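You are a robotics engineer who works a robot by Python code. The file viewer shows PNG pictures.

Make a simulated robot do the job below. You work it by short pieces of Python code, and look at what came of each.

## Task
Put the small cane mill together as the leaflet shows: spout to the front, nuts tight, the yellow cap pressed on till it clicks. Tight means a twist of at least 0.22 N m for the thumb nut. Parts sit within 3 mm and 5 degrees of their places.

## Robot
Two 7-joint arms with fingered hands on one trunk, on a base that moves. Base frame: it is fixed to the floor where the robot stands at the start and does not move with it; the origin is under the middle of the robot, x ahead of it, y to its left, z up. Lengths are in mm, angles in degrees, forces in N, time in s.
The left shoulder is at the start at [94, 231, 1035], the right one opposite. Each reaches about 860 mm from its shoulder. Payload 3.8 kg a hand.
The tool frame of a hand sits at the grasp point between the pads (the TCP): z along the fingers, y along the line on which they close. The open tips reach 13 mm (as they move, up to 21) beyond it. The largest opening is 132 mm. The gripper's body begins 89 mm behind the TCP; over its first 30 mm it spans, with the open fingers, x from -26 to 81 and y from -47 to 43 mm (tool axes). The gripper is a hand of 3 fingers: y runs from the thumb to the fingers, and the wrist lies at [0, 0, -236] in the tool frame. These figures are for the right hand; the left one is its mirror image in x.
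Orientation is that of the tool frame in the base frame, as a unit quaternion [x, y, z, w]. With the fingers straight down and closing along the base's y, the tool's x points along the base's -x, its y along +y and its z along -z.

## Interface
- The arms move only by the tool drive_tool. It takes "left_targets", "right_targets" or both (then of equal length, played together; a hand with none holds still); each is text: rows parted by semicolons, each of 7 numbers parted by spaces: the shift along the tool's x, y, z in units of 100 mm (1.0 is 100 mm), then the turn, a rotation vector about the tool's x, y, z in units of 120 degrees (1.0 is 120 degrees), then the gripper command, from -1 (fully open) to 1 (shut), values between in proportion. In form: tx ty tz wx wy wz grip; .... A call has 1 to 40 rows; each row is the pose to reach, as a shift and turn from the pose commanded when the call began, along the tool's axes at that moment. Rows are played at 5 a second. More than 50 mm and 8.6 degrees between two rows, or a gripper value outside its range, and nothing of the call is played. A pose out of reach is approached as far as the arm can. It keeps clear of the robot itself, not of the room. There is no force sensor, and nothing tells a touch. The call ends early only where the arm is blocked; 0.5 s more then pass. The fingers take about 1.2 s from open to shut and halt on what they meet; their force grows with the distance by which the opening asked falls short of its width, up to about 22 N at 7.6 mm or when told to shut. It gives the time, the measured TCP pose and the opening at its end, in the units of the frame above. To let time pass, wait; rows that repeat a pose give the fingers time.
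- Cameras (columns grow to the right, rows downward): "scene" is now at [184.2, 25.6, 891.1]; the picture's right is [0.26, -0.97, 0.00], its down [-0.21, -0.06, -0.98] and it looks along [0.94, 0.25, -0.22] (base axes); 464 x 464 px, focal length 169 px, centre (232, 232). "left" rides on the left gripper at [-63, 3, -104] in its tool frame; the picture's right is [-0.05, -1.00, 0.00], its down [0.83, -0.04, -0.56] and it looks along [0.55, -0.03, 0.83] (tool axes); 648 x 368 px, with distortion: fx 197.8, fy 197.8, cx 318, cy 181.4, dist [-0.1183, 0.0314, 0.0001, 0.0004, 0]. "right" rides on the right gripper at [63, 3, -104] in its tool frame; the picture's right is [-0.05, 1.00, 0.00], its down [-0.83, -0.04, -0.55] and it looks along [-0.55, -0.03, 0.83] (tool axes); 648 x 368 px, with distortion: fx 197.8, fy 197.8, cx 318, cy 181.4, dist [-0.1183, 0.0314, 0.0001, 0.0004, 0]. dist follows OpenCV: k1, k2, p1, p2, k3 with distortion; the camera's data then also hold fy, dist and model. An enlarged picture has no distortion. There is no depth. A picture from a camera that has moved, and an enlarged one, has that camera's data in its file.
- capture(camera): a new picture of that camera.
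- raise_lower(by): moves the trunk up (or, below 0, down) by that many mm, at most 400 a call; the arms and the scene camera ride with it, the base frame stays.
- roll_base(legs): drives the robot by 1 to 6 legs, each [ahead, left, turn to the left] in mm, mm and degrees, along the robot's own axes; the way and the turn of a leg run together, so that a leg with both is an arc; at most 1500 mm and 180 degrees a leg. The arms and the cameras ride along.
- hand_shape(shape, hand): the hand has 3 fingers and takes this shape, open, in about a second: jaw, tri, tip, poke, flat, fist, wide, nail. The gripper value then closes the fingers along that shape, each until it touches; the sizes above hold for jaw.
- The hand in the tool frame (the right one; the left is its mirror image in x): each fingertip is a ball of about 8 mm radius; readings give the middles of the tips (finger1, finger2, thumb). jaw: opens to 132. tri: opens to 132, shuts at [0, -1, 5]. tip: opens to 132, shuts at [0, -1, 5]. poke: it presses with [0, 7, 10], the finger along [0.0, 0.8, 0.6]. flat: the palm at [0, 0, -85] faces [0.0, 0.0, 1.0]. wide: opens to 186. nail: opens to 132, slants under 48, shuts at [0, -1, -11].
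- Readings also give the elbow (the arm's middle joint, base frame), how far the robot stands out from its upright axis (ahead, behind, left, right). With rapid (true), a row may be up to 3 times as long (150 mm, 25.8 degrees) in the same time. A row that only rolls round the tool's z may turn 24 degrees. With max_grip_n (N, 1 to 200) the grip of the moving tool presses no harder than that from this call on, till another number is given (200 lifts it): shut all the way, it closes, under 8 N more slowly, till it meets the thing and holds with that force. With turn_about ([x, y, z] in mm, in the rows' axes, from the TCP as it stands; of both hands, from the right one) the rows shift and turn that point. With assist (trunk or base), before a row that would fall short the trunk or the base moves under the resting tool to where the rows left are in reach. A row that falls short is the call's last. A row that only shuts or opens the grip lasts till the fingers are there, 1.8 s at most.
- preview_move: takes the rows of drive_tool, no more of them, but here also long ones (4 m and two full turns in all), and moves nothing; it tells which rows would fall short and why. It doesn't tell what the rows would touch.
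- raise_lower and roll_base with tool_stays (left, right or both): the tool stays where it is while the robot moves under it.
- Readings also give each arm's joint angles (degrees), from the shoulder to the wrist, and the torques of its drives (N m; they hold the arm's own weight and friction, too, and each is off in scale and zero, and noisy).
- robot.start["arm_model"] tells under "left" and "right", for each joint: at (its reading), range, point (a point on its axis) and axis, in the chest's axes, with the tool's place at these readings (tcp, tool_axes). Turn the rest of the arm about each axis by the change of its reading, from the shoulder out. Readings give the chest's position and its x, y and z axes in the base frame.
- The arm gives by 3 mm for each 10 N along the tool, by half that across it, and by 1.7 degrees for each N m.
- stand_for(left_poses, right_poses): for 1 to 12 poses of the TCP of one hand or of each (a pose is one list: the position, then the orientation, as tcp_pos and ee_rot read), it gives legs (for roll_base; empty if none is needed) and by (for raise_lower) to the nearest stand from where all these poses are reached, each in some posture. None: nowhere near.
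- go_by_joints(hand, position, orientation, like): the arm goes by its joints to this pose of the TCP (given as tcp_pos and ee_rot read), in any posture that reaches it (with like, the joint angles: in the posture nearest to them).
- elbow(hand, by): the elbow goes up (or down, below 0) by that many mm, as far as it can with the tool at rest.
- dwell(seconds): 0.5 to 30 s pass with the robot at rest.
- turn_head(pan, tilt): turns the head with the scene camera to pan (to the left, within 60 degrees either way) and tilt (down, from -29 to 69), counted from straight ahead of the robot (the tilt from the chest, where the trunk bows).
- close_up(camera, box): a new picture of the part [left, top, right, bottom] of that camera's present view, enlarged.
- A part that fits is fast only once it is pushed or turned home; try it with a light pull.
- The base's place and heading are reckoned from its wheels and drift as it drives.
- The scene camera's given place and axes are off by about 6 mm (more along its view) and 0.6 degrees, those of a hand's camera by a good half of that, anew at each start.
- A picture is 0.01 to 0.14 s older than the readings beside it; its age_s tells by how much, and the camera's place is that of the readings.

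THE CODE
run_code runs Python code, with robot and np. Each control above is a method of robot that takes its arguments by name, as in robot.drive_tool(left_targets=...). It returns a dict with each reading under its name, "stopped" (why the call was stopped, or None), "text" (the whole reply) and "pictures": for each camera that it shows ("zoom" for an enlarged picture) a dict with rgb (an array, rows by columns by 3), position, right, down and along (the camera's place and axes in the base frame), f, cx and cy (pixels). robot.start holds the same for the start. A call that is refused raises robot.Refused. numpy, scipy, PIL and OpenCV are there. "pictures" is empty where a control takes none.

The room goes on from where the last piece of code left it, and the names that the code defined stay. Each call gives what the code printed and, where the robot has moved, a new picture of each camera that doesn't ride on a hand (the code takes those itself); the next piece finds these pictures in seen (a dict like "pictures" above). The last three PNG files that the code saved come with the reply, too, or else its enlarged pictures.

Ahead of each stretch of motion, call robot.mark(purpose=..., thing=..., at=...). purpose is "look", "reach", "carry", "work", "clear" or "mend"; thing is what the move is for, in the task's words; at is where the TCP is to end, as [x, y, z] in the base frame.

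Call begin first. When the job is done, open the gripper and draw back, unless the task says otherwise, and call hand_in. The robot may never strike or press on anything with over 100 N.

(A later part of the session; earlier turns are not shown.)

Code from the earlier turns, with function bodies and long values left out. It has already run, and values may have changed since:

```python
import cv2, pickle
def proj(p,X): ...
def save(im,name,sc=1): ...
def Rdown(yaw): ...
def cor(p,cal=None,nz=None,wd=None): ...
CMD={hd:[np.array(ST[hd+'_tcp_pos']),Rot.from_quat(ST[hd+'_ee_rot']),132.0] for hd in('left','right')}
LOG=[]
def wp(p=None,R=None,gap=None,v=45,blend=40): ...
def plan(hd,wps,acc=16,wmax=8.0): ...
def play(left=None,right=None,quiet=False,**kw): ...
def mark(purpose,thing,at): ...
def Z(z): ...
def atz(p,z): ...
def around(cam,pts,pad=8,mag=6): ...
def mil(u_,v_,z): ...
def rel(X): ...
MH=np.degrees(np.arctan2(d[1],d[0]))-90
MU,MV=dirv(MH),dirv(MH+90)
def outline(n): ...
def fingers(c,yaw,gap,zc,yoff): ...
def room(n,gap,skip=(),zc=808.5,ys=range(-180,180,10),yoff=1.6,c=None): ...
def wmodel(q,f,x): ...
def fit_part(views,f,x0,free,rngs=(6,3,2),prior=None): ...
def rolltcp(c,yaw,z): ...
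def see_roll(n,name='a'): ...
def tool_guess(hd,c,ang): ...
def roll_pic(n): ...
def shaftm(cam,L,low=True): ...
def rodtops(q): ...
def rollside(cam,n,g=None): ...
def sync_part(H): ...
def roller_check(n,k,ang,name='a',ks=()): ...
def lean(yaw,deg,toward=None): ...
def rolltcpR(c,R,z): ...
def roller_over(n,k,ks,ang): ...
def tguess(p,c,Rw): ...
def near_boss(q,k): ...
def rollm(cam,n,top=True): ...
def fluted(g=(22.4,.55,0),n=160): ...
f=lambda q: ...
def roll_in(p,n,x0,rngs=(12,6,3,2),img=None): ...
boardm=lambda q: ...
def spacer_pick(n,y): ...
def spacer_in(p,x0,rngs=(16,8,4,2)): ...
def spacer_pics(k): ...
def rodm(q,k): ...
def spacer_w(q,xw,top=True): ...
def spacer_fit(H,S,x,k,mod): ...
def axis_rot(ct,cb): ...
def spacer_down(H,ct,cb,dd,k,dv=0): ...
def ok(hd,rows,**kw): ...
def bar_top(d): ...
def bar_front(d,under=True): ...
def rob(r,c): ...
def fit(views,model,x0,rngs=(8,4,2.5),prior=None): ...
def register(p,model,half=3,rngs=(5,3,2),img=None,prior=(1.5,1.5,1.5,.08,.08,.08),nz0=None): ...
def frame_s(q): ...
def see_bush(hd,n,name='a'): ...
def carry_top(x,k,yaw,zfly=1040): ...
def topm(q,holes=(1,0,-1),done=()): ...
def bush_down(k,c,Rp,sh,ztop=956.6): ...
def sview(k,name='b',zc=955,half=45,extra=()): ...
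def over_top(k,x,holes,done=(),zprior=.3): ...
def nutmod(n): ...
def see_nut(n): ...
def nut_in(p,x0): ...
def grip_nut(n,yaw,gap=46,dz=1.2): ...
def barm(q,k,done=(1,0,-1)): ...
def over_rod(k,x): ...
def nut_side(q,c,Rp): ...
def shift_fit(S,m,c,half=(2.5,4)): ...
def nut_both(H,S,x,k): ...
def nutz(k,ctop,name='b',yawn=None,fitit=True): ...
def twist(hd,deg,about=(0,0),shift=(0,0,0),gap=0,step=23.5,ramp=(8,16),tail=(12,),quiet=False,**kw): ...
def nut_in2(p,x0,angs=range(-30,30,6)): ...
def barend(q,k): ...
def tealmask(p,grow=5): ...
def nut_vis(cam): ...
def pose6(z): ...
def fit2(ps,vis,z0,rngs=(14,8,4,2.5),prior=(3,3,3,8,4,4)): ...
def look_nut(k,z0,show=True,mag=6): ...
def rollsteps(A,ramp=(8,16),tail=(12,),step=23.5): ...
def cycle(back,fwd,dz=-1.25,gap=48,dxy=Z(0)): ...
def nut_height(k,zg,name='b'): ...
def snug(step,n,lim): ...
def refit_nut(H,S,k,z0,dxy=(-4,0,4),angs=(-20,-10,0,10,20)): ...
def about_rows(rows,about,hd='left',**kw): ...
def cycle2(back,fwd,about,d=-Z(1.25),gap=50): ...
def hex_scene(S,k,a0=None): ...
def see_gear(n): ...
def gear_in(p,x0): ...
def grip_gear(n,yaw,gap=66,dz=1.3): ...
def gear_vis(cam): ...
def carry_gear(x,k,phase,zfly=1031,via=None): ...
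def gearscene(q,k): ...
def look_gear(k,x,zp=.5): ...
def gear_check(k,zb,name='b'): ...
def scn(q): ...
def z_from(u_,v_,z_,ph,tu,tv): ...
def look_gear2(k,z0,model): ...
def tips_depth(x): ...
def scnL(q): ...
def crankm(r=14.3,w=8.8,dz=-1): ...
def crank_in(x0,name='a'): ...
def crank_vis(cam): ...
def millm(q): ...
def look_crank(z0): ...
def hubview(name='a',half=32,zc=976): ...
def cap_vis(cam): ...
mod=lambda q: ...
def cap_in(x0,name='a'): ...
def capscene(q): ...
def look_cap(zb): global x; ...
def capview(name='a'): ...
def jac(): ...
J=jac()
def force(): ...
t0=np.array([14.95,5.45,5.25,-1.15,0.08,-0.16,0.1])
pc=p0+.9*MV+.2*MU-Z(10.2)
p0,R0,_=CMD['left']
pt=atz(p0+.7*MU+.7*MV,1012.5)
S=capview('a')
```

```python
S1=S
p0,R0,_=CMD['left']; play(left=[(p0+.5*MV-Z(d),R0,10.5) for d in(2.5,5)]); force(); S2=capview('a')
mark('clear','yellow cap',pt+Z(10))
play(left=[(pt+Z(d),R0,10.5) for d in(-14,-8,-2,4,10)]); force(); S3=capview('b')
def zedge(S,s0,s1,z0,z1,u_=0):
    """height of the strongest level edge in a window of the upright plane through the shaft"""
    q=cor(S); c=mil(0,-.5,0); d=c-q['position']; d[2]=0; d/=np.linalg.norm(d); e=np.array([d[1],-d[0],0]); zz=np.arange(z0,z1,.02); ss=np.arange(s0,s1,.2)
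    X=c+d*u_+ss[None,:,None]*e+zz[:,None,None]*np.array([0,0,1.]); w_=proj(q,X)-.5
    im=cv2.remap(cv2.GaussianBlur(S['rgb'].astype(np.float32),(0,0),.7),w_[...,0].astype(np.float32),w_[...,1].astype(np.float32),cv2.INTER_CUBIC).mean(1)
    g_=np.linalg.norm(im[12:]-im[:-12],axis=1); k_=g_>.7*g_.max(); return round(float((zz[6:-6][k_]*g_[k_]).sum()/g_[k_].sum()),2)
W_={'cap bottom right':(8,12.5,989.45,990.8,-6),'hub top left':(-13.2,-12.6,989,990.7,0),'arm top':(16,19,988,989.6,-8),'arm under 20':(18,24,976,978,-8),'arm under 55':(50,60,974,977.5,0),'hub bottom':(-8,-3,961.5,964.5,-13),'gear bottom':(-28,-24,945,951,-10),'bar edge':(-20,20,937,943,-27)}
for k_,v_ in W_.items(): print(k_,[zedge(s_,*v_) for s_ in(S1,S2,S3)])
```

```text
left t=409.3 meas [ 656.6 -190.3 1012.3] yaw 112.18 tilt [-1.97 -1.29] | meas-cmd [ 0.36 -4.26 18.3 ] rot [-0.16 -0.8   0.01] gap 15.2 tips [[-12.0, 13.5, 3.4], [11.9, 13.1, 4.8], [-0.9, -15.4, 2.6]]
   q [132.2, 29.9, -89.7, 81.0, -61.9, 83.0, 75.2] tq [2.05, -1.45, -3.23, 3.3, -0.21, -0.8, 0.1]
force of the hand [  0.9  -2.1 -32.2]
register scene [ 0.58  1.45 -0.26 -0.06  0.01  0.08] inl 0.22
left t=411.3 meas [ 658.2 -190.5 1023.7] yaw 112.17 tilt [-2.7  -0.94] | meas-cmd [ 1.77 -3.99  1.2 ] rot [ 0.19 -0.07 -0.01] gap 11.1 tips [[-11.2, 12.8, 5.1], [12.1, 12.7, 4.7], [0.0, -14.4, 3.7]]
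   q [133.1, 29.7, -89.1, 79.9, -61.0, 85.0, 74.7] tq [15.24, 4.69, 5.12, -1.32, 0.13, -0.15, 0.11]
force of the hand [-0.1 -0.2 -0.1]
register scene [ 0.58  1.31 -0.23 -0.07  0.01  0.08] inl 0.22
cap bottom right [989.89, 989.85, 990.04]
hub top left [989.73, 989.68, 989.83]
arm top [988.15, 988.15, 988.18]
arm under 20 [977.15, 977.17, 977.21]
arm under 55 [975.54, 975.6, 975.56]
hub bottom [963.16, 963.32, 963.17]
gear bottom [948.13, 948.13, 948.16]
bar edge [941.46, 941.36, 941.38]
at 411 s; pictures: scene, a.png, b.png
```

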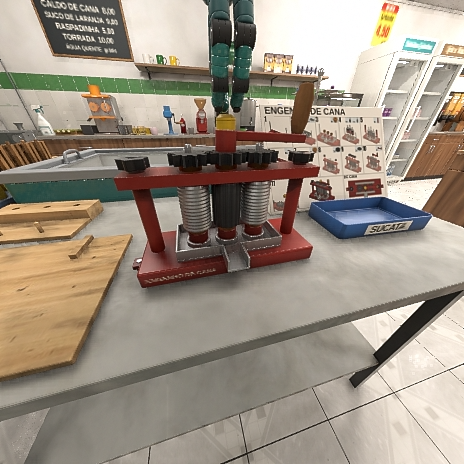

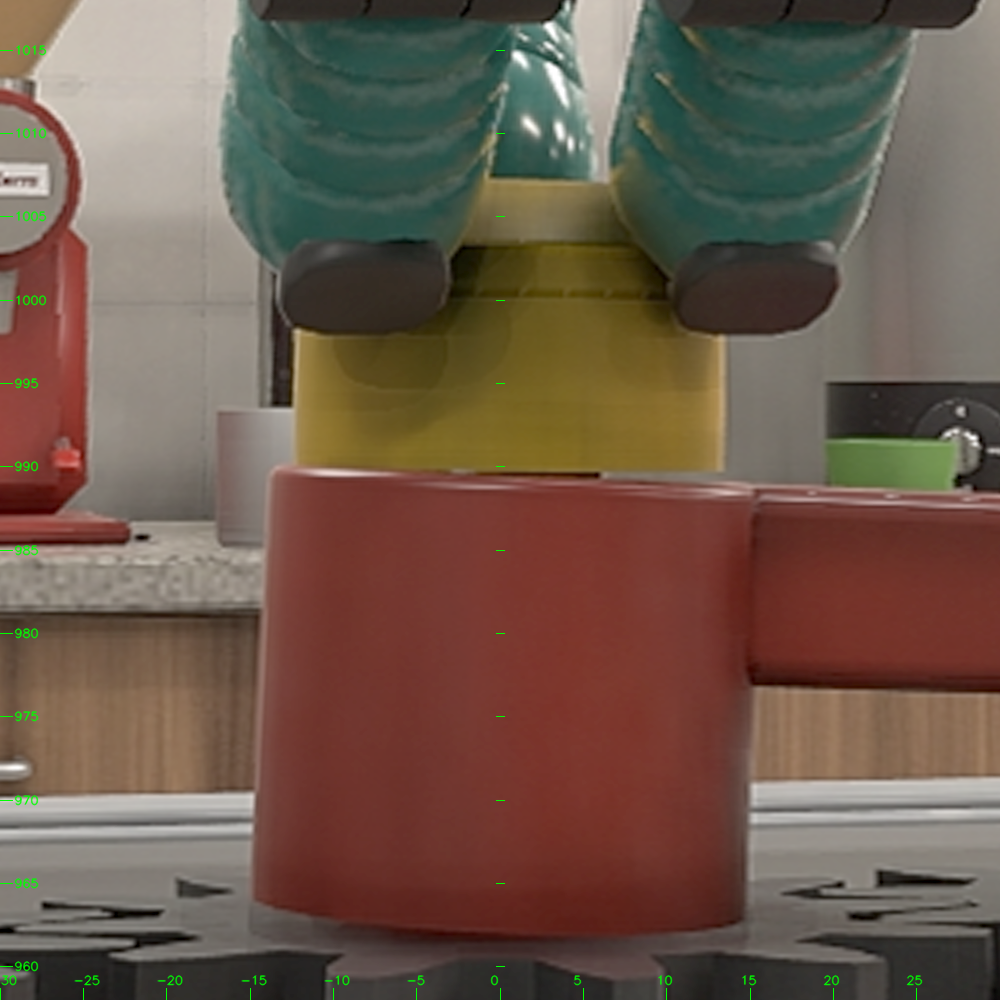

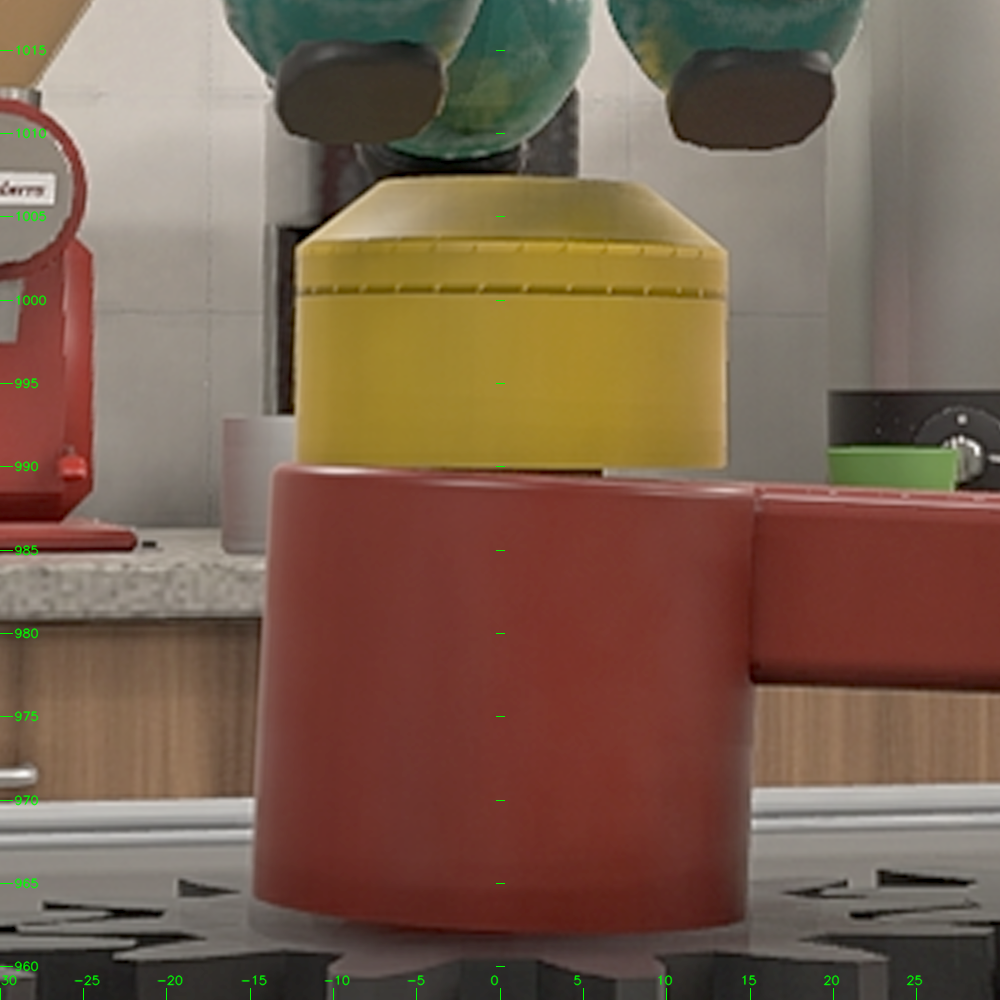

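```python
import inspect
p0,R0,g0=CMD['left']
print(p0, rel(p0), g0)
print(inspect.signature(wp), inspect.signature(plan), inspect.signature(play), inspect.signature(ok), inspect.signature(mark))
end=mil(-70,240,1060)
rows_out=plan('left',[wp(p0+Z(15),R0,20,v=20,blend=6),wp(atz(p0,1060),None,None,blend=20),wp(end,Rdown(MH+60),60)])
print(len(rows_out))
for r in rows_out:
    try:
        print(np.round(rel(r[0]),1), r[2])
    except Exception as e:
        print(r)
```

```text
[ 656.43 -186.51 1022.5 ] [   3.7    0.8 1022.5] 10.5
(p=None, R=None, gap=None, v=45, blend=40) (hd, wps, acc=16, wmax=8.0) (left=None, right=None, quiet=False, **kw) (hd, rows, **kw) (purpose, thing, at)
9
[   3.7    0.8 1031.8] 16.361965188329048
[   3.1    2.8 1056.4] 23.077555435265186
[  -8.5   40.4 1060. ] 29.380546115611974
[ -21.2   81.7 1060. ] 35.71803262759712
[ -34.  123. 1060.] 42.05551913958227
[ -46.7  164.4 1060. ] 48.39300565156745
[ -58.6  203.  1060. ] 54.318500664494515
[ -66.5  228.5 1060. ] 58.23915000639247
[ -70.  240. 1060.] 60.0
at 411 s; pictures: none, as the robot has not moved
```

```python
mark('clear','yellow cap',end)
r=play(left=ok('left',rows_out))
S=capview('b')
```

```text
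left t=414.1 meas [ 500.     3.8 1061.3] yaw 82.30 tilt [0.02 0.32] | meas-cmd [ 2.12 -3.37  1.3 ] rot [ 0.32 -0.02  0.12] gap 59.8 tips [[-12.4, 38.1, 5.7], [12.5, 38.0, 4.7], [-0.2, -39.9, 3.2]]
   q [130.6, 75.9, -81.5, 121.8, -61.6, 90.7, 43.5] tq [11.4, 0.37, 5.13, -1.99, 0.19, 0.01, 0.08]
register scene [ 0.54  1.44 -0.25 -0.06  0.01  0.08] inl 0.23
at 414 s; pictures: scene, b.png
```

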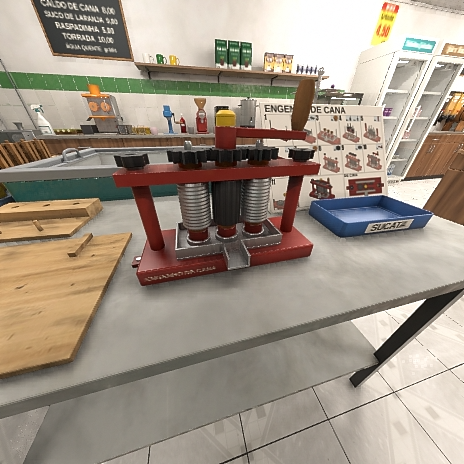

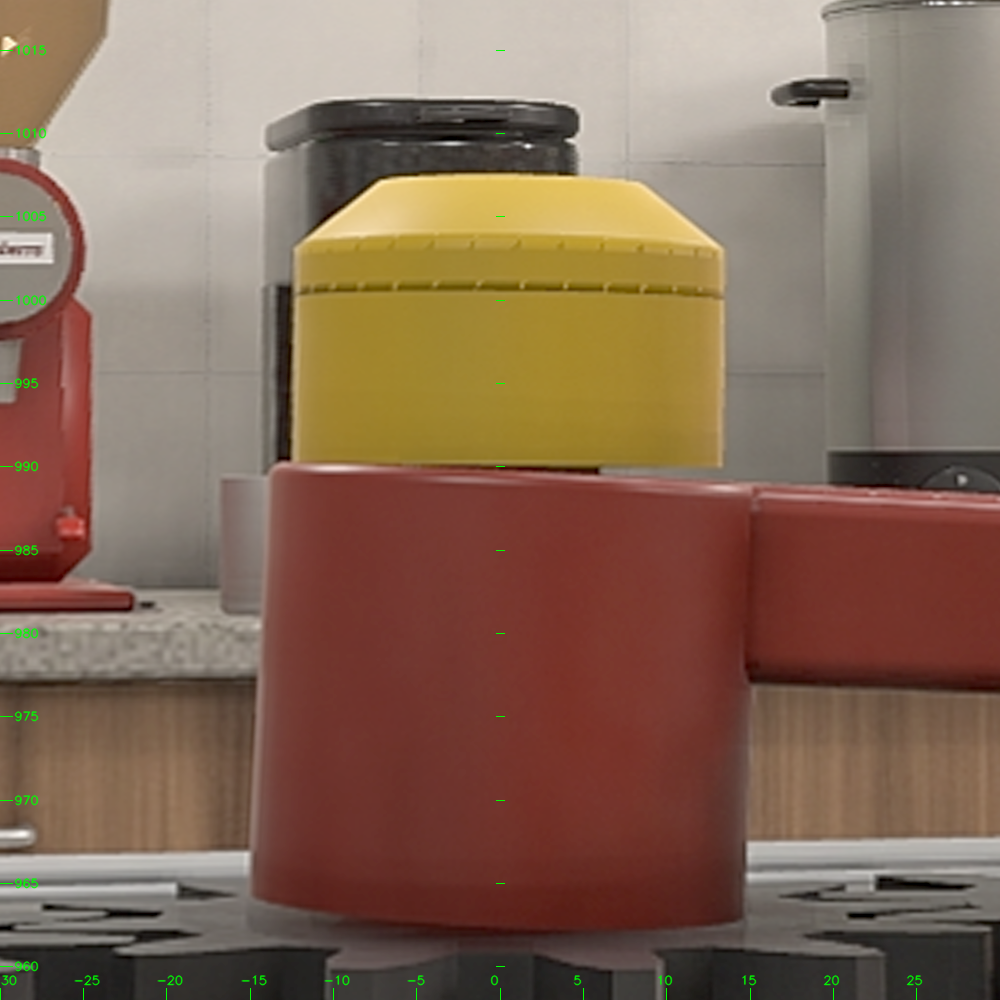

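```python
S=around('scene',[mil(a,j,zz) for j in(-175,175) for zz in(785,1055) for a in(-60,0)],4)
save(S['rgb'],'a')
from PIL import Image
z=robot.close_up(camera='scene',box=[305,140,395,210])['pictures']['zoom']
Image.fromarray(z['rgb']).resize((z['rgb'].shape[1]*2,z['rgb'].shape[0]*2),Image.LANCZOS).save('leaf_end.png')
print(z['rgb'].shape)
```

```text
(464, 464, 3)
at 414 s; pictures: leaf_end.png
```

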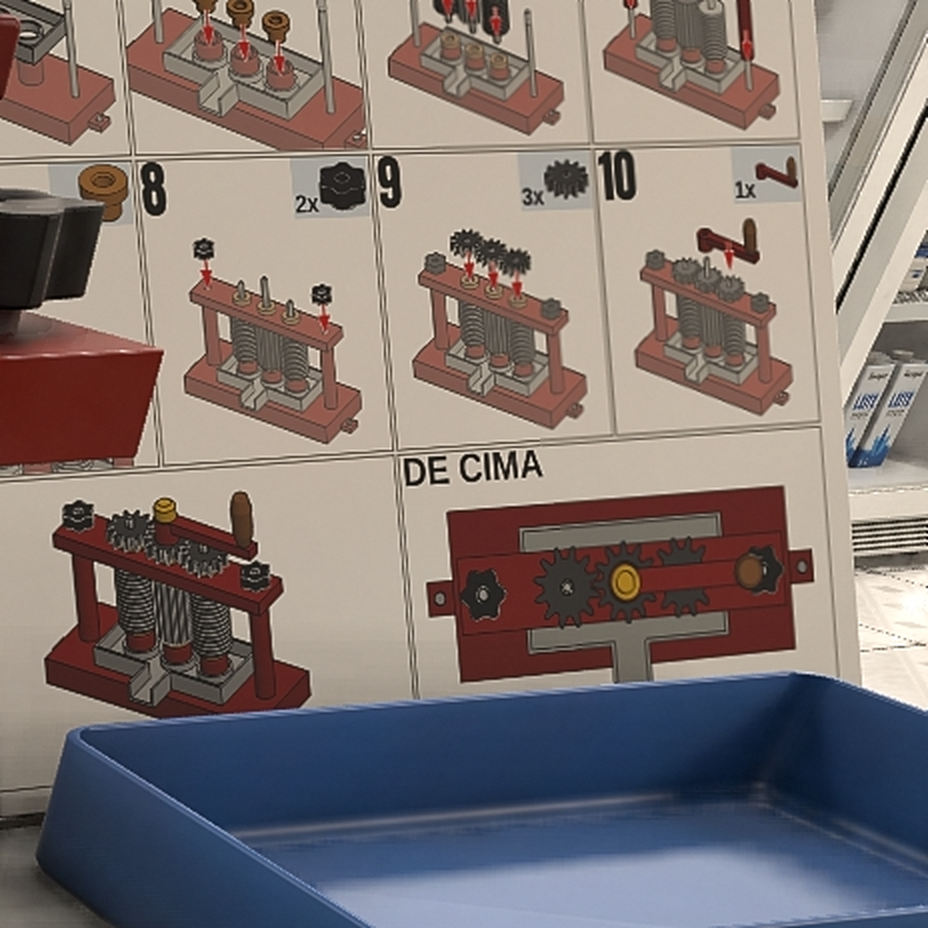

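```python
Image.fromarray(np.asarray(S['rgb']).astype(np.uint8)).save('final_mill.png')
print(S['rgb'].shape)
```

```text
(1748, 2404, 3)
at 414 s; pictures: none, as the robot has not moved
```

```python
import os
im=Image.fromarray(np.asarray(S['rgb']).astype(np.uint8)); im=im.resize((1300,int(1300*im.size[1]/im.size[0])),Image.LANCZOS); im.save('final_mill2.png'); print(os.getcwd())
```

```text
/workdir/runs/start0
at 414 s; pictures: final_mill2.png
```

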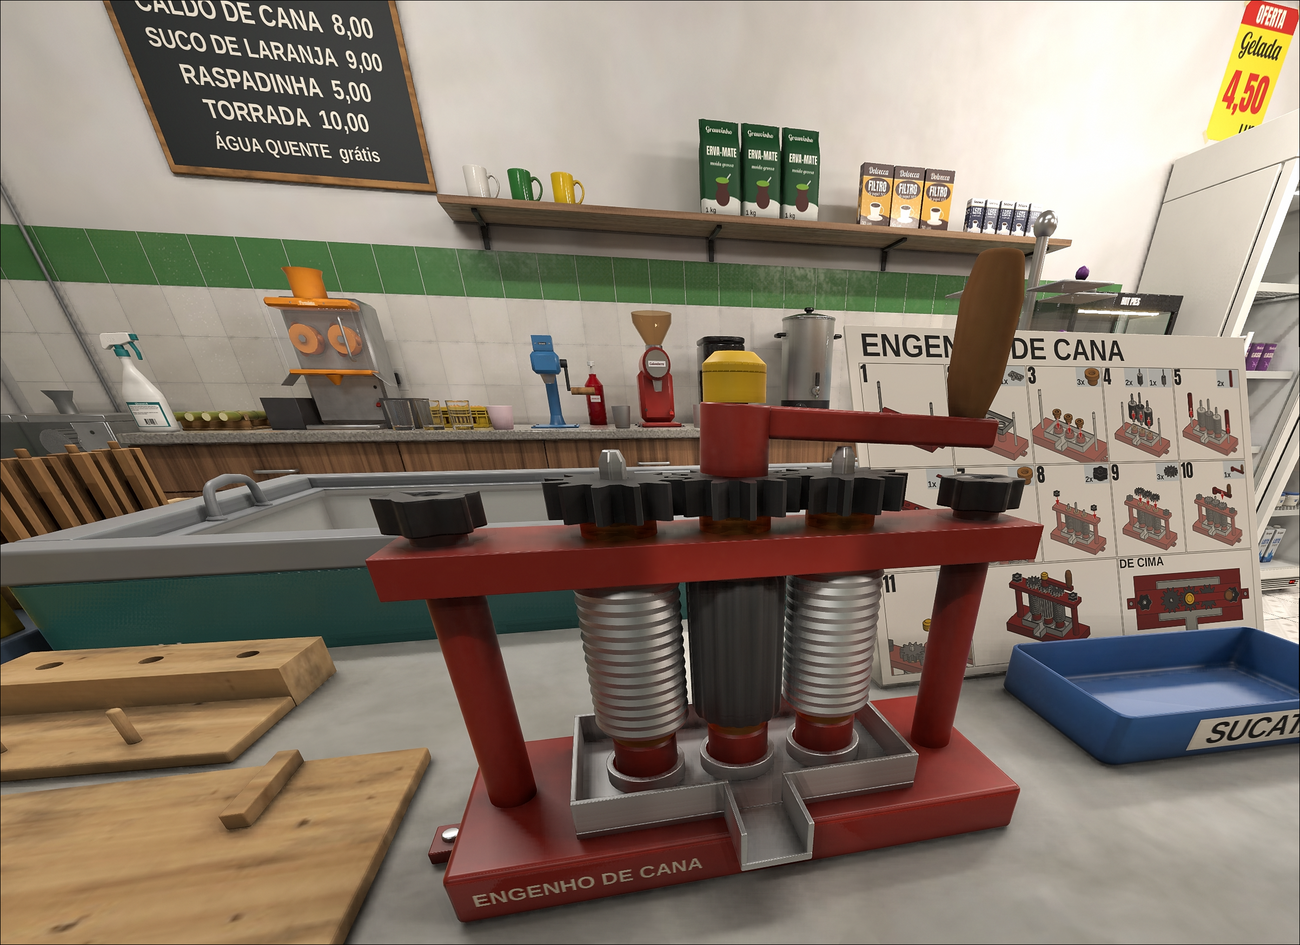

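```python
import types
G=dict(globals())
fn=[k for k,v in G.items() if isinstance(v,types.FunctionType) and not k.startswith('_')]
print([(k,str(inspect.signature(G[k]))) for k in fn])
print([(k,type(v).__name__,len(v)) for k,v in G.items() if isinstance(v,(list,dict,tuple)) and not k.startswith('_')])
print([k for k in G if not k.startswith('_')][-70:])
```

```text
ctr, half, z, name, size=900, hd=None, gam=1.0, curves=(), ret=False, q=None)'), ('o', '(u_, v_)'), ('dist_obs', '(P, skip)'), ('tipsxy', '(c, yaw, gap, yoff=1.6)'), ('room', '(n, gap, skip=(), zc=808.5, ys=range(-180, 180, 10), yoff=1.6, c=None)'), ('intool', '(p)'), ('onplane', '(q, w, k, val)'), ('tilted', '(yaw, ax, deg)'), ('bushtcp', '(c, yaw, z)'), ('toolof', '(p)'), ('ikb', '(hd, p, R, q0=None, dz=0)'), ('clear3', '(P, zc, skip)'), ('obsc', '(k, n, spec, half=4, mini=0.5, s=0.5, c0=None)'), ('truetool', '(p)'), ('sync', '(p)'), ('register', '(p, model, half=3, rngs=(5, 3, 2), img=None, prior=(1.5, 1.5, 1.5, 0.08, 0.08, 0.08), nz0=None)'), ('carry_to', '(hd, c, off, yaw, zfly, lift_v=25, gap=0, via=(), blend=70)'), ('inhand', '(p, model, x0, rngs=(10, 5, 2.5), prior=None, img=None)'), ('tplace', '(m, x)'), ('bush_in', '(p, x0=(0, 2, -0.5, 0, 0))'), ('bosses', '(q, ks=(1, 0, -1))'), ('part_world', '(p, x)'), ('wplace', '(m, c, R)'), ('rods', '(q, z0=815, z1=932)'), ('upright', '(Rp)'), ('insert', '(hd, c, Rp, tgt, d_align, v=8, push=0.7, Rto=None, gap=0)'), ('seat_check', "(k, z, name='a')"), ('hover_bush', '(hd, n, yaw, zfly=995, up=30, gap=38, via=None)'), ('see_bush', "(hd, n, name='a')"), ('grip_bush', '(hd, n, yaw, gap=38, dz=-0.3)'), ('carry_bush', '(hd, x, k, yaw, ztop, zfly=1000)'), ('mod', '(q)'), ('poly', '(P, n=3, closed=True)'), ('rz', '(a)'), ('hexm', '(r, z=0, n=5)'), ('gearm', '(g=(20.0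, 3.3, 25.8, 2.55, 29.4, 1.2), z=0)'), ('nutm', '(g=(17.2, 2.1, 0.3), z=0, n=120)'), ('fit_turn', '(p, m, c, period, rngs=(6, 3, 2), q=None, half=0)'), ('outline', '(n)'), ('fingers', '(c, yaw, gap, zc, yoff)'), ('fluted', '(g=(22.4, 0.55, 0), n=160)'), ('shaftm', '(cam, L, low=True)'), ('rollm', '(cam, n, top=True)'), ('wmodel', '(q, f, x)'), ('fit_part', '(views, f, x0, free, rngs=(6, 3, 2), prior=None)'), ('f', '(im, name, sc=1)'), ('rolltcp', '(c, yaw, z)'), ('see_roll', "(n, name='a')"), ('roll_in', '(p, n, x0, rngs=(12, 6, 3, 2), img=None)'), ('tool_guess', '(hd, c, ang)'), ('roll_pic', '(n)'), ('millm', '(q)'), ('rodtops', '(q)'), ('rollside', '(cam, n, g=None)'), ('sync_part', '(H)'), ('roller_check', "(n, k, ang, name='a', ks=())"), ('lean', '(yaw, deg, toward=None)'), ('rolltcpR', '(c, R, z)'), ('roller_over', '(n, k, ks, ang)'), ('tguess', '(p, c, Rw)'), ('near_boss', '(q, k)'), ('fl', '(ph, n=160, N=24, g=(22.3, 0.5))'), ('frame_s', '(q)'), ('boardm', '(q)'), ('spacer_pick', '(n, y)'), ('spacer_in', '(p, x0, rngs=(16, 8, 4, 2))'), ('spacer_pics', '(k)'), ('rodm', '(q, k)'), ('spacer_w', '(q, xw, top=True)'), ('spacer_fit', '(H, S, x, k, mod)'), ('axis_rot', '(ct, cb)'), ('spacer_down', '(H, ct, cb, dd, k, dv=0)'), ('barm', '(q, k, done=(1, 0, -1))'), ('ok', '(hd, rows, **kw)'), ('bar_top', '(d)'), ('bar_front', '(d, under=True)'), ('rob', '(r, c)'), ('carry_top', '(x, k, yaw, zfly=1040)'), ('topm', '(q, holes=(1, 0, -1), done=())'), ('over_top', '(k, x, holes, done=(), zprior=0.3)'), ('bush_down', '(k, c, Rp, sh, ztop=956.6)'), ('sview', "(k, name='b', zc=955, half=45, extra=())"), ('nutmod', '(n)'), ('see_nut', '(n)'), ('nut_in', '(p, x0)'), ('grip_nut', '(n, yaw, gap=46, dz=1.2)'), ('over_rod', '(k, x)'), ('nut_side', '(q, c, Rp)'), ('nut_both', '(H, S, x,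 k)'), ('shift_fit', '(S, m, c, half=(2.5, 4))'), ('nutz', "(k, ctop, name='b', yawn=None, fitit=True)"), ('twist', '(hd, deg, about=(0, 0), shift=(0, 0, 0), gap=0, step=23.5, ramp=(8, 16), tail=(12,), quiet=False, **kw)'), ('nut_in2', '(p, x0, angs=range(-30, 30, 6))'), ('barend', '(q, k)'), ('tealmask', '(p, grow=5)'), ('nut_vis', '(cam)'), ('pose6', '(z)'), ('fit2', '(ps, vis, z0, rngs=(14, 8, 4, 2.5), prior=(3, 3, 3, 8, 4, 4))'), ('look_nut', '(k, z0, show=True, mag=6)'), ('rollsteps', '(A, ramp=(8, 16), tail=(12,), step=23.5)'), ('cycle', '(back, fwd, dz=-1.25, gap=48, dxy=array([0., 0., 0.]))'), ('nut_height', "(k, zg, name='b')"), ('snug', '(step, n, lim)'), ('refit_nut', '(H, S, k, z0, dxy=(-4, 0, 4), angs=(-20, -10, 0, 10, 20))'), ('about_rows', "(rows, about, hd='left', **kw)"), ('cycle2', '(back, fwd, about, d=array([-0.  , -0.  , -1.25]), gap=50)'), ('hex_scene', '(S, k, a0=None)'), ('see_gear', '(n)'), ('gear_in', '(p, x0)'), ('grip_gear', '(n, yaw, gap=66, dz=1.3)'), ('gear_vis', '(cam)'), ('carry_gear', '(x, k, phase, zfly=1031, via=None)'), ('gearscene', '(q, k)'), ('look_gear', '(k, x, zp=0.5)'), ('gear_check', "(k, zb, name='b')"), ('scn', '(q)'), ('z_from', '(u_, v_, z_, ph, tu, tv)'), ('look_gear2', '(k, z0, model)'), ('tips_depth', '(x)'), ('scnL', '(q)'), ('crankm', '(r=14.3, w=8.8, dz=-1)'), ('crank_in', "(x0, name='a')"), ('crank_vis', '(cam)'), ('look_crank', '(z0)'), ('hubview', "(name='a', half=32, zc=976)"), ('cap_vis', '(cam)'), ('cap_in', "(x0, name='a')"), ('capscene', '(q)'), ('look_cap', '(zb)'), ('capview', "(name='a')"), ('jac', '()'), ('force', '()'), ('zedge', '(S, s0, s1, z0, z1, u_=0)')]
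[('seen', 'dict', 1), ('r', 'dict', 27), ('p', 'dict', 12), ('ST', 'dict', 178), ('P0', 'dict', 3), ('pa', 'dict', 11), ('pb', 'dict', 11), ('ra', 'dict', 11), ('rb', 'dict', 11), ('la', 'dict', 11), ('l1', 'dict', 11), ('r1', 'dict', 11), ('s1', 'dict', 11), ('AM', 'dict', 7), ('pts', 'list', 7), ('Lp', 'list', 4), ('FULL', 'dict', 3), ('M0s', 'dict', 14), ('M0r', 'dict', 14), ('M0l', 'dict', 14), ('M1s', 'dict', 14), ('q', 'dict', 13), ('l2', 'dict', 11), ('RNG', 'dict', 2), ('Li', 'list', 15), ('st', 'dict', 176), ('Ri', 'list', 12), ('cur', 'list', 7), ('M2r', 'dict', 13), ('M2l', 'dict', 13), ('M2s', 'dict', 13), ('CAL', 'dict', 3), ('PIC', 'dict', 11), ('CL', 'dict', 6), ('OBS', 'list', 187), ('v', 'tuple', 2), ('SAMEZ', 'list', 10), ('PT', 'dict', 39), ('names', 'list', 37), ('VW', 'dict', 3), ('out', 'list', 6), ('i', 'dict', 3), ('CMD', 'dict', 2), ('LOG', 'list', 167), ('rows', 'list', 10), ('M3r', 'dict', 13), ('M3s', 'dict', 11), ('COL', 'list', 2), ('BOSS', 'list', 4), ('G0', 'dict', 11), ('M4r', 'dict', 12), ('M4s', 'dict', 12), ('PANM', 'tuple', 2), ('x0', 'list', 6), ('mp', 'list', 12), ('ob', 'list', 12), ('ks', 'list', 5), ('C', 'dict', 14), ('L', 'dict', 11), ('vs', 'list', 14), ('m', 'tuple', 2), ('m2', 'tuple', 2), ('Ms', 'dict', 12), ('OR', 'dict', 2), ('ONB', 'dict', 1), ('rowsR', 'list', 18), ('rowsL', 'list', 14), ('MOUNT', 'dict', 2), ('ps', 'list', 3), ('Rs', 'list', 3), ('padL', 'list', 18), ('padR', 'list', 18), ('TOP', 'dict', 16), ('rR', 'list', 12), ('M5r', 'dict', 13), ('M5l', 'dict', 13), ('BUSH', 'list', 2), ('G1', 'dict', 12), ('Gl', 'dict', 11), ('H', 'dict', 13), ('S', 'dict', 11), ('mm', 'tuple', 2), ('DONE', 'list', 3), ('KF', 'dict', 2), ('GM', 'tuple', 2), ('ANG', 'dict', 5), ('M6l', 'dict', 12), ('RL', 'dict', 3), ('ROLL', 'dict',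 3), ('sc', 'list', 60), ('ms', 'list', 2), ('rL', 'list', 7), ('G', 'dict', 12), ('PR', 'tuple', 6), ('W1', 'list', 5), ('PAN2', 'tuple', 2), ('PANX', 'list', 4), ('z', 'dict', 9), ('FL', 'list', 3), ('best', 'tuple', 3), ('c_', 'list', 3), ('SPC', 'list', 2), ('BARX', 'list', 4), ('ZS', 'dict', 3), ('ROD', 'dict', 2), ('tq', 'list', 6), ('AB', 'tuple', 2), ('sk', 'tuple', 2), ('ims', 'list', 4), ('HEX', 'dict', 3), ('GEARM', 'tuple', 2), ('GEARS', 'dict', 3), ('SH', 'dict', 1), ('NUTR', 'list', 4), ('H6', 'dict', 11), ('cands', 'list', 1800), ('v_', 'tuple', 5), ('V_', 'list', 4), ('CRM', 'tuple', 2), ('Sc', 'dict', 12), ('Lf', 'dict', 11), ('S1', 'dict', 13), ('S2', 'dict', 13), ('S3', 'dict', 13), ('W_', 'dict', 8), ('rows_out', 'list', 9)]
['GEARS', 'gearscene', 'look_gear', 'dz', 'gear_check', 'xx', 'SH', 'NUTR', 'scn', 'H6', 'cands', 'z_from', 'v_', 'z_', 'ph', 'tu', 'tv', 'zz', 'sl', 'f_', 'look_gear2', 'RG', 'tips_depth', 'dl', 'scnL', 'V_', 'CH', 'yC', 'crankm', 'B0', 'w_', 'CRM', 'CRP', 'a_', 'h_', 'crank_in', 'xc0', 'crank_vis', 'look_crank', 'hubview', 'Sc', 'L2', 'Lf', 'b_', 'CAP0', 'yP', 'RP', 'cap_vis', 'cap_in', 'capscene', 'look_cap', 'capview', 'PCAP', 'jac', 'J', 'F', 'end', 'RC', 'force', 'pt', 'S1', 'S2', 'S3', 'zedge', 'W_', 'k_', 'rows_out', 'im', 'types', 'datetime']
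at 414 s; pictures: none, as the robot has not moved
```

```python
e=LOG[-1]; print(type(e), list(e.keys()) if isinstance(e,dict) else len(e))
for e in LOG[-3:]:
    print({k:(v if k not in('pictures','text') else '...') for k,v in e.items()} if isinstance(e,dict) else [type(a) for a in e])
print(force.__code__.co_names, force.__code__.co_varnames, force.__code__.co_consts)
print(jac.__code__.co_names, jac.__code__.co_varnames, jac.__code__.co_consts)
```

```text
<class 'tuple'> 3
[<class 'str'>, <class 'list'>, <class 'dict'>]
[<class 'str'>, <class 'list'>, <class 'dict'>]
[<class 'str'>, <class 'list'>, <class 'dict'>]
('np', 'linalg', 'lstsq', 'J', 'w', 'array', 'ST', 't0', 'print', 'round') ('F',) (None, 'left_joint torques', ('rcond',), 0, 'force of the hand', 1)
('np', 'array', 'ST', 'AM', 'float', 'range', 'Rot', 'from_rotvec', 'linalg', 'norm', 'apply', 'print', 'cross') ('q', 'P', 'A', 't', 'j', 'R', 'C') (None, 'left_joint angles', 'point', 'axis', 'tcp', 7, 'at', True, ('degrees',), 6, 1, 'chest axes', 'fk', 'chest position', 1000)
at 414 s; pictures: none, as the robot has not moved
```

```python
print(LOG[-1][0], list(LOG[-1][2].keys()))
print(np.round(J,3))
for i,e in list(enumerate(LOG))[-26:]:
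    hd,rw,st_=e
    last=rw[-1]
    tp=np.array(st_[hd+'_tcp_pos']) if hd+'_tcp_pos' in st_ else None
    print(i,hd,len(rw),'t',st_.get('time'),'cmd',np.round(rel(last[0]),1),'gap',np.round(last[2],1),'meas',None if tp is None else np.round(rel(tp),1),'open',[st_[k] for k in st_ if k.startswith(hd) and 'open' in k],'tq',st_.get(hd+'_joint torques'))
```

```text
es', 'head pan, tilt', 'pictures', 'arm_model', 'taken', '4.22 times; it has an f, cx and cy of its own', '2.67 times; it has an f, cx and cy of its own', '1.66 times; it has an f, cx and cy of its own', '2.31 times; it has an f, cx and cy of its own', '2.54 times; it has an f, cx and cy of its own', '2.15 times; it has an f, cx and cy of its own', '2.86 times; it has an f, cx and cy of its own', '5.80 times; it has an f, cx and cy of its own', '6.00 times; it has an f, cx and cy of its own', '5.99 times; it has an f, cx and cy of its own', '5.16 times; it has an f, cx and cy of its own', '5.40 times; it has an f, cx and cy of its own', '5.05 times; it has an f, cx and cy of its own', '5.02 times; it has an f, cx and cy of its own', '5.58 times; it has an f, cx and cy of its own', '5.78 times; it has an f, cx and cy of its own', '5.44 times; it has an f, cx and cy of its own', '4.97 times; it has an f, cx and cy of its own', '5.73 times; it has an f, cx and cy of its own', '5.91 times; it has an f, cx and cy of its own', '5.55 times; it has an f, cx and cy of its own', '5.00 times; it has an f, cx and cy of its own', '5.68 times; it has an f, cx and cy of its own', '5.86 times; it has an f, cx and cy of its own', '5.51 times; it has an f, cx and cy of its own', '4.99 times; it has an f, cx and cy of its own', '5.39 times; it has an f, cx and cy of its own', '5.61 times; it has an f, cx and cy of its own', '5.26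 times; it has an f, cx and cy of its own', '4.98 times; it has an f, cx and cy of its own', '4.95 times; it has an f, cx and cy of its own', '4.79 times; it has an f, cx and cy of its own', '4.93 times; it has an f, cx and cy of its own', '5.28 times; it has an f, cx and cy of its own', '5.04 times; it has an f, cx and cy of its own', '4.94 times; it has an f, cx and cy of its own', '5.65 times; it has an f, cx and cy of its own', '5.41 times; it has an f, cx and cy of its own', '4.46 times; it has an f, cx and cy of its own', '4.82 times; it has an f, cx and cy of its own', '5.11 times; it has an f, cx and cy of its own', '4.83 times; it has an f, cx and cy of its own', '4.96 times; it has an f, cx and cy of its own', '5.15 times; it has an f, cx and cy of its own', '5.22 times; it has an f, cx and cy of its own', '5.30 times; it has an f, cx and cy of its own', '5.57 times; it has an f, cx and cy of its own', '5.87 times; it has an f, cx and cy of its own', '5.56 times; it has an f, cx and cy of its own', '5.62 times; it has an f, cx and cy of its own', '5.03 times; it has an f, cx and cy of its own', '5.45 times; it has an f, cx and cy of its own', '5.76 times; it has an f, cx and cy of its own', '4.86 times; it has an f, cx and cy of its own', '4.84 times; it has an f, cx and cy of its own', '4.91 times; it has an f, cx and cy of its own', '5.09 times; it has an f, cx and cy of its own', '5.18 times; it has an f, cx and cy of its own', '5.14 times; it has an f, cx and cy of its own', '4.92 times; it has an f, cx and cy of its own', '5.29 times; it has an f, cx and cy of its own', '5.59 times; it has an f, cx and cy of its own', '5.54 times; it has an f, cx and cy of its own', "right joints allow a turn about the tool's z of", '2.59 times; it has an f, cx and cy of its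 own', '2.57 times; it has an f, cx and cy of its own', '2.64 times; it has an f, cx and cy of its own', '2.77 times; it has an f, cx and cy of its own', '2.70 times; it has an f, cx and cy of its own', '2.73 times; it has an f, cx and cy of its own', '2.74 times; it has an f, cx and cy of its own', '2.81 times; it has an f, cx and cy of its own', '3.30 times; it has an f, cx and cy of its own', '3.38 times; it has an f, cx and cy of its own', '3.31 times; it has an f, cx and cy of its own', '3.51 times; it has an f, cx and cy of its own', '3.70 times; it has an f, cx and cy of its own', '3.55 times; it has an f, cx and cy of its own', '3.64 times; it has an f, cx and cy of its own', '3.87 times; it has an f, cx and cy of its own', '3.72 times; it has an f, cx and cy of its own', '3.61 times; it has an f, cx and cy of its own', '3.83 times; it has an f, cx and cy of its own', '3.68 times; it has an f, cx and cy of its own', "left joints allow a turn about the tool's z of", '2.85 times; it has an f, cx and cy of its own', '5.20 times; it has an f, cx and cy of its own', '4.90 times; it has an f, cx and cy of its own', '4.77 times; it has an f, cx and cy of its own', '5.08 times; it has an f, cx and cy of its own', '5.79 times; it has an f, cx and cy of its own', '3.89 times; it has an f, cx and cy of its own', '3.80 times; it has an f, cx and cy of its own', '3.84 times; it has an f, cx and cy of its own', '3.88 times; it has an f, cx and cy of its own', '3.47 times; it has an f, cx and cy of its own', '3.79 times; it has an f, cx and cy of its own', '3.52 times; it has an f, cx and cy of its own', '3.77 times; it has an f, cx and cy of its own', '4.81 times; it has an f, cx and cy of its own', '5.42 times; it has an f, cx and cy of its own', '5.83 times; it has an f, cx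 and cy of its own', '5.77 times; it has an f, cx and cy of its own', '5.93 times; it has an f, cx and cy of its own', '3.86 times; it has an f, cx and cy of its own', '3.82 times; it has an f, cx and cy of its own', '3.73 times; it has an f, cx and cy of its own', '3.46 times; it has an f, cx and cy of its own', '3.85 times; it has an f, cx and cy of its own', '3.54 times; it has an f, cx and cy of its own', '3.75 times; it has an f, cx and cy of its own', '3.81 times; it has an f, cx and cy of its own', '3.49 times; it has an f, cx and cy of its own', '3.33 times; it has an f, cx and cy of its own', '3.35 times; it has an f, cx and cy of its own', '3.43 times; it has an f, cx and cy of its own', '3.59 times; it has an f, cx and cy of its own', '5.19 times; it has an f, cx and cy of its own', '5.63 times; it has an f, cx and cy of its own', '5.88 times; it has an f, cx and cy of its own', '5.90 times; it has an f, cx and cy of its own', '5.21 times; it has an f, cx and cy of its own', '5.64 times; it has an f, cx and cy of its own', '3.53 times; it has an f, cx and cy of its own', '3.36 times; it has an f, cx and cy of its own', '3.34 times; it has an f, cx and cy of its own', '3.67 times; it has an f, cx and cy of its own', '3.63 times; it has an f, cx and cy of its own', '3.48 times; it has an f, cx and cy of its own', '3.76 times; it has an f, cx and cy of its own', '3.58 times; it has an f, cx and cy of its own', '5.82 times; it has an f, cx and cy of its own', '5.89 times; it has an f, cx and cy of its own', '5.92 times; it has an f, cx and cy of its own', '5.84 times; it has an f, cx and cy of its own', '5.70 times; it has an f, cx and cy of its own', '3.74 times; it has an f, cx and cy of its own', '3.71 times; it has an f, cx and cy of its own', '3.66 times; it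 has an f, cx and cy of its own', '3.90 times; it has an f, cx and cy of its own', '3.50 times; it has an f, cx and cy of its own', '3.42 times; it has an f, cx and cy of its own', '3.57 times; it has an f, cx and cy of its own', '3.39 times; it has an f, cx and cy of its own', '3.69 times; it has an f, cx and cy of its own', '3.37 times; it has an f, cx and cy of its own', '5.81 times; it has an f, cx and cy of its own', '5.46 times; it has an f, cx and cy of its own', '5.35 times; it has an f, cx and cy of its own', '5.69 times; it has an f, cx and cy of its own']
[[ 0.09 -0.1   0.42]
 [ 0.17  0.39  0.2 ]
 [-0.   -0.3   0.29]
 [-0.3  -0.1  -0.12]
 [-0.19 -0.14  0.01]
 [-0.14  0.19  0.  ]
 [-0.    0.    0.  ]]
Traceback (most recent call last):
  File "code188", line 7, in <module>
    print(i,hd,len(rw),'t',st_.get('time'),'cmd',np.round(rel(last[0]),1),'gap',np.round(last[2],1),'meas',None if tp is None else np.round(rel(tp),1),'open',[st_[k] for k in st_ if k.startswith(hd) and 'open' in k],'tq',st_.get(hd+'_joint torques'))
                                                              ~~~~^^^
TypeError: 'float' object is not subscriptable
at 414 s; pictures: none, as the robot has not moved
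```

```python
print([k for k in LOG[-1][2].keys() if 'times' not in k][:40])
print(LOG[-1][1])
for i,e in list(enumerate(LOG))[-24:]:
    hd,rw,st_=e
    print(i,hd,np.round(rel(np.array(rw[:3])),1) if len(rw)>=3 else rw,{k:st_[k] for k in st_ if k in('time',hd+'_joint torques') or (k.startswith(hd) and ('open' in k or 'tcp' in k) )})
```

```text
['stopped', 'text', 'time', 'left_tcp_pos', 'left_ee_rot', 'left_finger_gap', 'left_shape', 'left_fingertips', 'left_joint angles', 'left_joint torques', 'left_elbow', 'right_tcp_pos', 'right_ee_rot', 'right_finger_gap', 'right_shape', 'right_fingertips', 'right_joint angles', 'right_joint torques', 'right_elbow', 'trunk travel left (down, up)', 'robot x, y, heading', 'stands out', 'chest position', 'chest axes', 'head pan, tilt', 'pictures', 'arm_model', 'taken', "right joints allow a turn about the tool's z of", "left joints allow a turn about the tool's z of"]
[array([ 497.88,    7.17, 1060.  ]), Rotation.from_matrix(array([[-0.14, -0.99,  0.  ],
                            [-0.99,  0.14, -0.  ],
                            [-0.  , -0.  , -1.  ]])), 60.0]
Traceback (most recent call last):
  File "code189", line 5, in <module>
    print(i,hd,np.round(rel(np.array(rw[:3])),1) if len(rw)>=3 else rw,{k:st_[k] for k in st_ if k in('time',hd+'_joint torques') or (k.startswith(hd) and ('open' in k or 'tcp' in k) )})
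                            ~~~~~~~~^^^^^^^^
ValueError: setting an array element with a sequence. The requested array has an inhomogeneous shape after 1 dimensions. The detected shape was (3,) + inhomogeneous part.
at 414 s; pictures: none, as the robot has not moved
```

```python
for i,e in list(enumerate(LOG))[-24:]:
    hd,cm,st_=e
    tq_=np.array(st_[hd+'_joint torques'])
    print(i,hd,'t',st_['time'],'cmd',np.round(rel(cm[0]),1),'g',np.round(cm[2],1),'meas',np.round(rel(np.array(st_[hd+'_tcp_pos'])),1),'gap',st_[hd+'_finger_gap'],st_[hd+'_shape'],'tq',tq_, 'F',np.round(np.linalg.lstsq(J,tq_-t0,rcond=None)[0],1) if hd=='left' else '')
print(t0)
print(LOG[-8][2]['text'][:1500])
```

```text
143 left t 375.5 cmd [  0.3 -54.3 985.2] g 0 meas [  0.3 -56.5 986.9] gap 15.0 jaw tq [14.48  5.46  4.78 -1.49  0.11 -0.21  0.11] F [ 0.9  0.3 -1.2]
144 left t 376.8 cmd [  0.3 -54.3 985.2] g 34 meas [  0.8 -56.9 986.7] gap 32.6 jaw tq [15.67  6.09  5.07 -1.5   0.18 -0.08  0.1 ] F [0.  1.  1.5]
145 left t 380.0 cmd [  6.3 273.1 842. ] g 34.0 meas [  5.5 271.8 843.3] gap 33.4 jaw tq [13.45  3.19  5.69  0.55  0.09 -0.04  0.12] F [-2.5 -2.9 -3.3]
146 left t 381.1 cmd [  6.3 273.1 803.6] g 30.5 meas [  8.3 272.3 806. ] gap 30.0 jaw tq [13.42  4.16  5.21  1.34  0.14 -0.06  0.12] F [-4.2 -1.  -2.6]
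147 left t 382.6 cmd [  6.3 273.1 803.6] g 0 meas [  8.1 272.5 805.8] gap 17.2 jaw tq [13.83  3.52  5.36  0.6   0.11 -0.07  0.05] F [-2.7 -2.2 -2.7]
148 left t 383.7 cmd [  6.3 273.1 823.6] g 0.0 meas [  7.1 272.3 825.4] gap 17.9 jaw tq [13.57  3.86  5.95  0.71  0.2   0.07  0.06] F [-3.4 -2.  -2.1]
149 left t 387.2 cmd [   2.7   -0.4 1016.5] g 0.0 meas [   3.8   -1.4 1016.7] gap 18.3 jaw tq [14.92  5.58  5.28 -1.15  0.06 -0.15  0.15] F [-0.   0.2  0.1]
150 left t 388.4 cmd [   2.6    0.  1006. ] g 0.0 meas [   3.1   -2.4 1007.7] gap 18.3 jaw tq [14.46  4.89  5.13 -1.03  0.1  -0.22  0.06] F [ 0.2 -0.7 -1.3]
151 left t 389.7 cmd [  2.6   0.  999.5] g 0 meas [   2.7   -3.7 1003.8] gap 18.4 jaw tq [11.49  2.67  2.8  -0.19  0.01 -0.42  0.15] F [ 0.8 -1.8 -9.6]
152 left t 390.9 cmd [  2.6   0.  993.5] g 0 meas [   2.2   -2.  1002. ] gap 18.6 jaw tq [ 8.87  1.23  1.31  0.61 -0.19 -0.53  0.15] F [  1.1  -2.4 -15.9]
153 left t 392.3 cmd [   2.6    0.  1005.5] g 0 meas [   3.5   -3.3 1003.6] gap 17.1 jaw tq [18.93  6.81  7.62 -2.47  0.14  0.2   0.15] F [-0.1 -0.1  8.9]
154 left t 393.0 cmd [   2.6    0.  1004. ] g 40 meas [   2.9   -2.5 1005.1] gap 20.8 jaw tq [15.03  4.81  5.22 -1.78  0.08 -0.07  0.07] F [ 1.2 -0.9 -0.6]
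155 left t 395.8 cmd [ -70.  240. 1060.] g 60.0 meas [ -69.2  237.8 1062.3] gap 59.9 jaw tq [11.61  0.47  4.88 -2.09  0.14  0.01  0.13] F [ 3.8 -6.6 -9.8]
156 left t 398.0 cmd [   2.5   -1.  1030. ] g 32.0 meas [   2.3   -2.6 1028.8] gap 30.9 jaw tq [15.48  5.59  5.13 -1.41  0.1  -0.14  0.06] F [0.2 0.2 0.7]
157 left t 399.0 cmd [   2.8   -1.5 1005.3] g 30.0 meas [   2.    -3.9 1009. ] gap 29.5 jaw tq [15.28  5.23  5.29 -1.07  0.15 -0.16  0.11] F [-0.3 -0.3  0.4]
158 left t 400.0 cmd [   2.8   -1.5 1005.3] g 0 meas [   2.1   -3.8 1009.2] gap 18.1 jaw tq [15.08  4.81  5.33 -1.63  0.15 -0.09  0.05] F [ 0.8 -1.  -0.4]
159 left t 400.8 cmd [   2.8   -1.5 1007.5] g 0 meas [   2.2   -3.6 1008.9] gap 17.3 jaw tq [15.89  5.28  5.1  -1.87  0.19 -0.06  0.07] F [ 0.8 -0.2  1. ]
160 left t 401.7 cmd [   2.8   -0.8 1015.1] g 0 meas [   1.4   -4.  1017.6] gap 17.3 jaw tq [15.71  5.29  5.3  -1.62  0.22 -0.04  0.08] F [ 0.3 -0.3  1. ]
161 left t 403.6 cmd [  3.    0.1 994.4] g 0 meas [   3.6   -3.7 1002.2] gap 18.0 jaw tq [ 9.97  2.08  1.96 -0.51 -0.32 -0.51  0.09] F [  2.8  -2.1 -13.3]
162 left t 405.2 cmd [  3.    0.1 999.7] g 32 meas [   2.8   -2.8 1002.2] gap 32.9 jaw tq [15.43  5.27  5.34 -1.42  0.18 -0.1   0.06] F [ 0.2 -0.3  0.6]
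163 left t 408.7 cmd [  3.7   0.8 999. ] g 10.5 meas [   2.5   -2.9 1012.7] gap 14.5 jaw tq [ 6.62  0.   -0.69  2.19 -0.07 -0.72  0.12] F [ -0.5  -2.2 -21.6]
164 left t 409.3 cmd [  3.7   1.3 994. ] g 10.5 meas [   2.4   -2.8 1012.3] gap 15.2 jaw tq [ 2.05 -1.45 -3.23  3.3  -0.21 -0.8   0.1 ] F [ -0.1  -1.8 -31.5]
165 left t 411.3 cmd [   3.7    0.8 1022.5] g 10.5 meas [   3.8   -3.6 1023.7] gap 11.1 jaw tq [15.24  4.69  5.12 -1.32  0.13 -0.15  0.11] F [ 0.3 -1.  -0.4]
166 left t 414.1 cmd [ -70.  240. 1060.] g 60.0 meas [ -69.3  236.1 1061.3] gap 59.8 jaw tq [11.4   0.37  5.13 -1.99  0.19  0.01  0.08] F [ 3.6 -6.9 -9.9]
[14.95  5.45  5.25 -1.15  0.08 -0.16  0.1 ]
time: 0.0
left_tcp_pos: [376.3, 226.0, 1127.4]
left_ee_rot: [0.0, 1.0, 0.001, 0.0]
left_finger_gap: 131.8
left_shape: jaw
left_fingertips: [[-12.1, 74.0, 5.5], [12.1, 74.5, 5.1], [-0.2, -74.4, 4.2]]
left_joint angles: [168.5, 82.4, -87.4, 102.8, -46.1, 115.2, -25.9]
left_joint torques: [8.42, -3.41, 3.94, -2.51, 0.07, -0.07, 0.11]
left_elbow: [243.4, 449.6, 1216.7]
right_tcp_pos: [364.5, -75.4, 1066.0]
right_ee_rot: [0.001, 1.0, 0.0, -0.001]
right_finger_gap: 132.0
right_shape: jaw
right_fingertips: [[12.2, 73.7, 5.3], [-12.3, 74.4, 5.2], [-0.3, -75.4, 3.9]]
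right_joint angles: [138.7, 54.5, -50.3, 107.8, 125.0, -115.2, 7.6]
right_joint torques: [14.14, 2.2, 3.03, -2.09, 0.08, 0.09, -0.16]
right_elbow: [376.6, -338.8, 1159.5]
trunk travel left (down, up): [-314.0, 168.0]
robot x, y, heading: [-2.5, 1.1, 0.0]
stands out: [464.0, 286.0, 519.0, 408.0]
chest position: [53.0, -0.2, 1015.1]
chest axes: [[0.8512, 0.0, -0.5248], [0.0, 1.0, 0.0], [0.5248, 0.0, 0.8512]]
head pan, tilt: [14.8, 12.6]
at 414 s; pictures: none, as the robot has not moved
```

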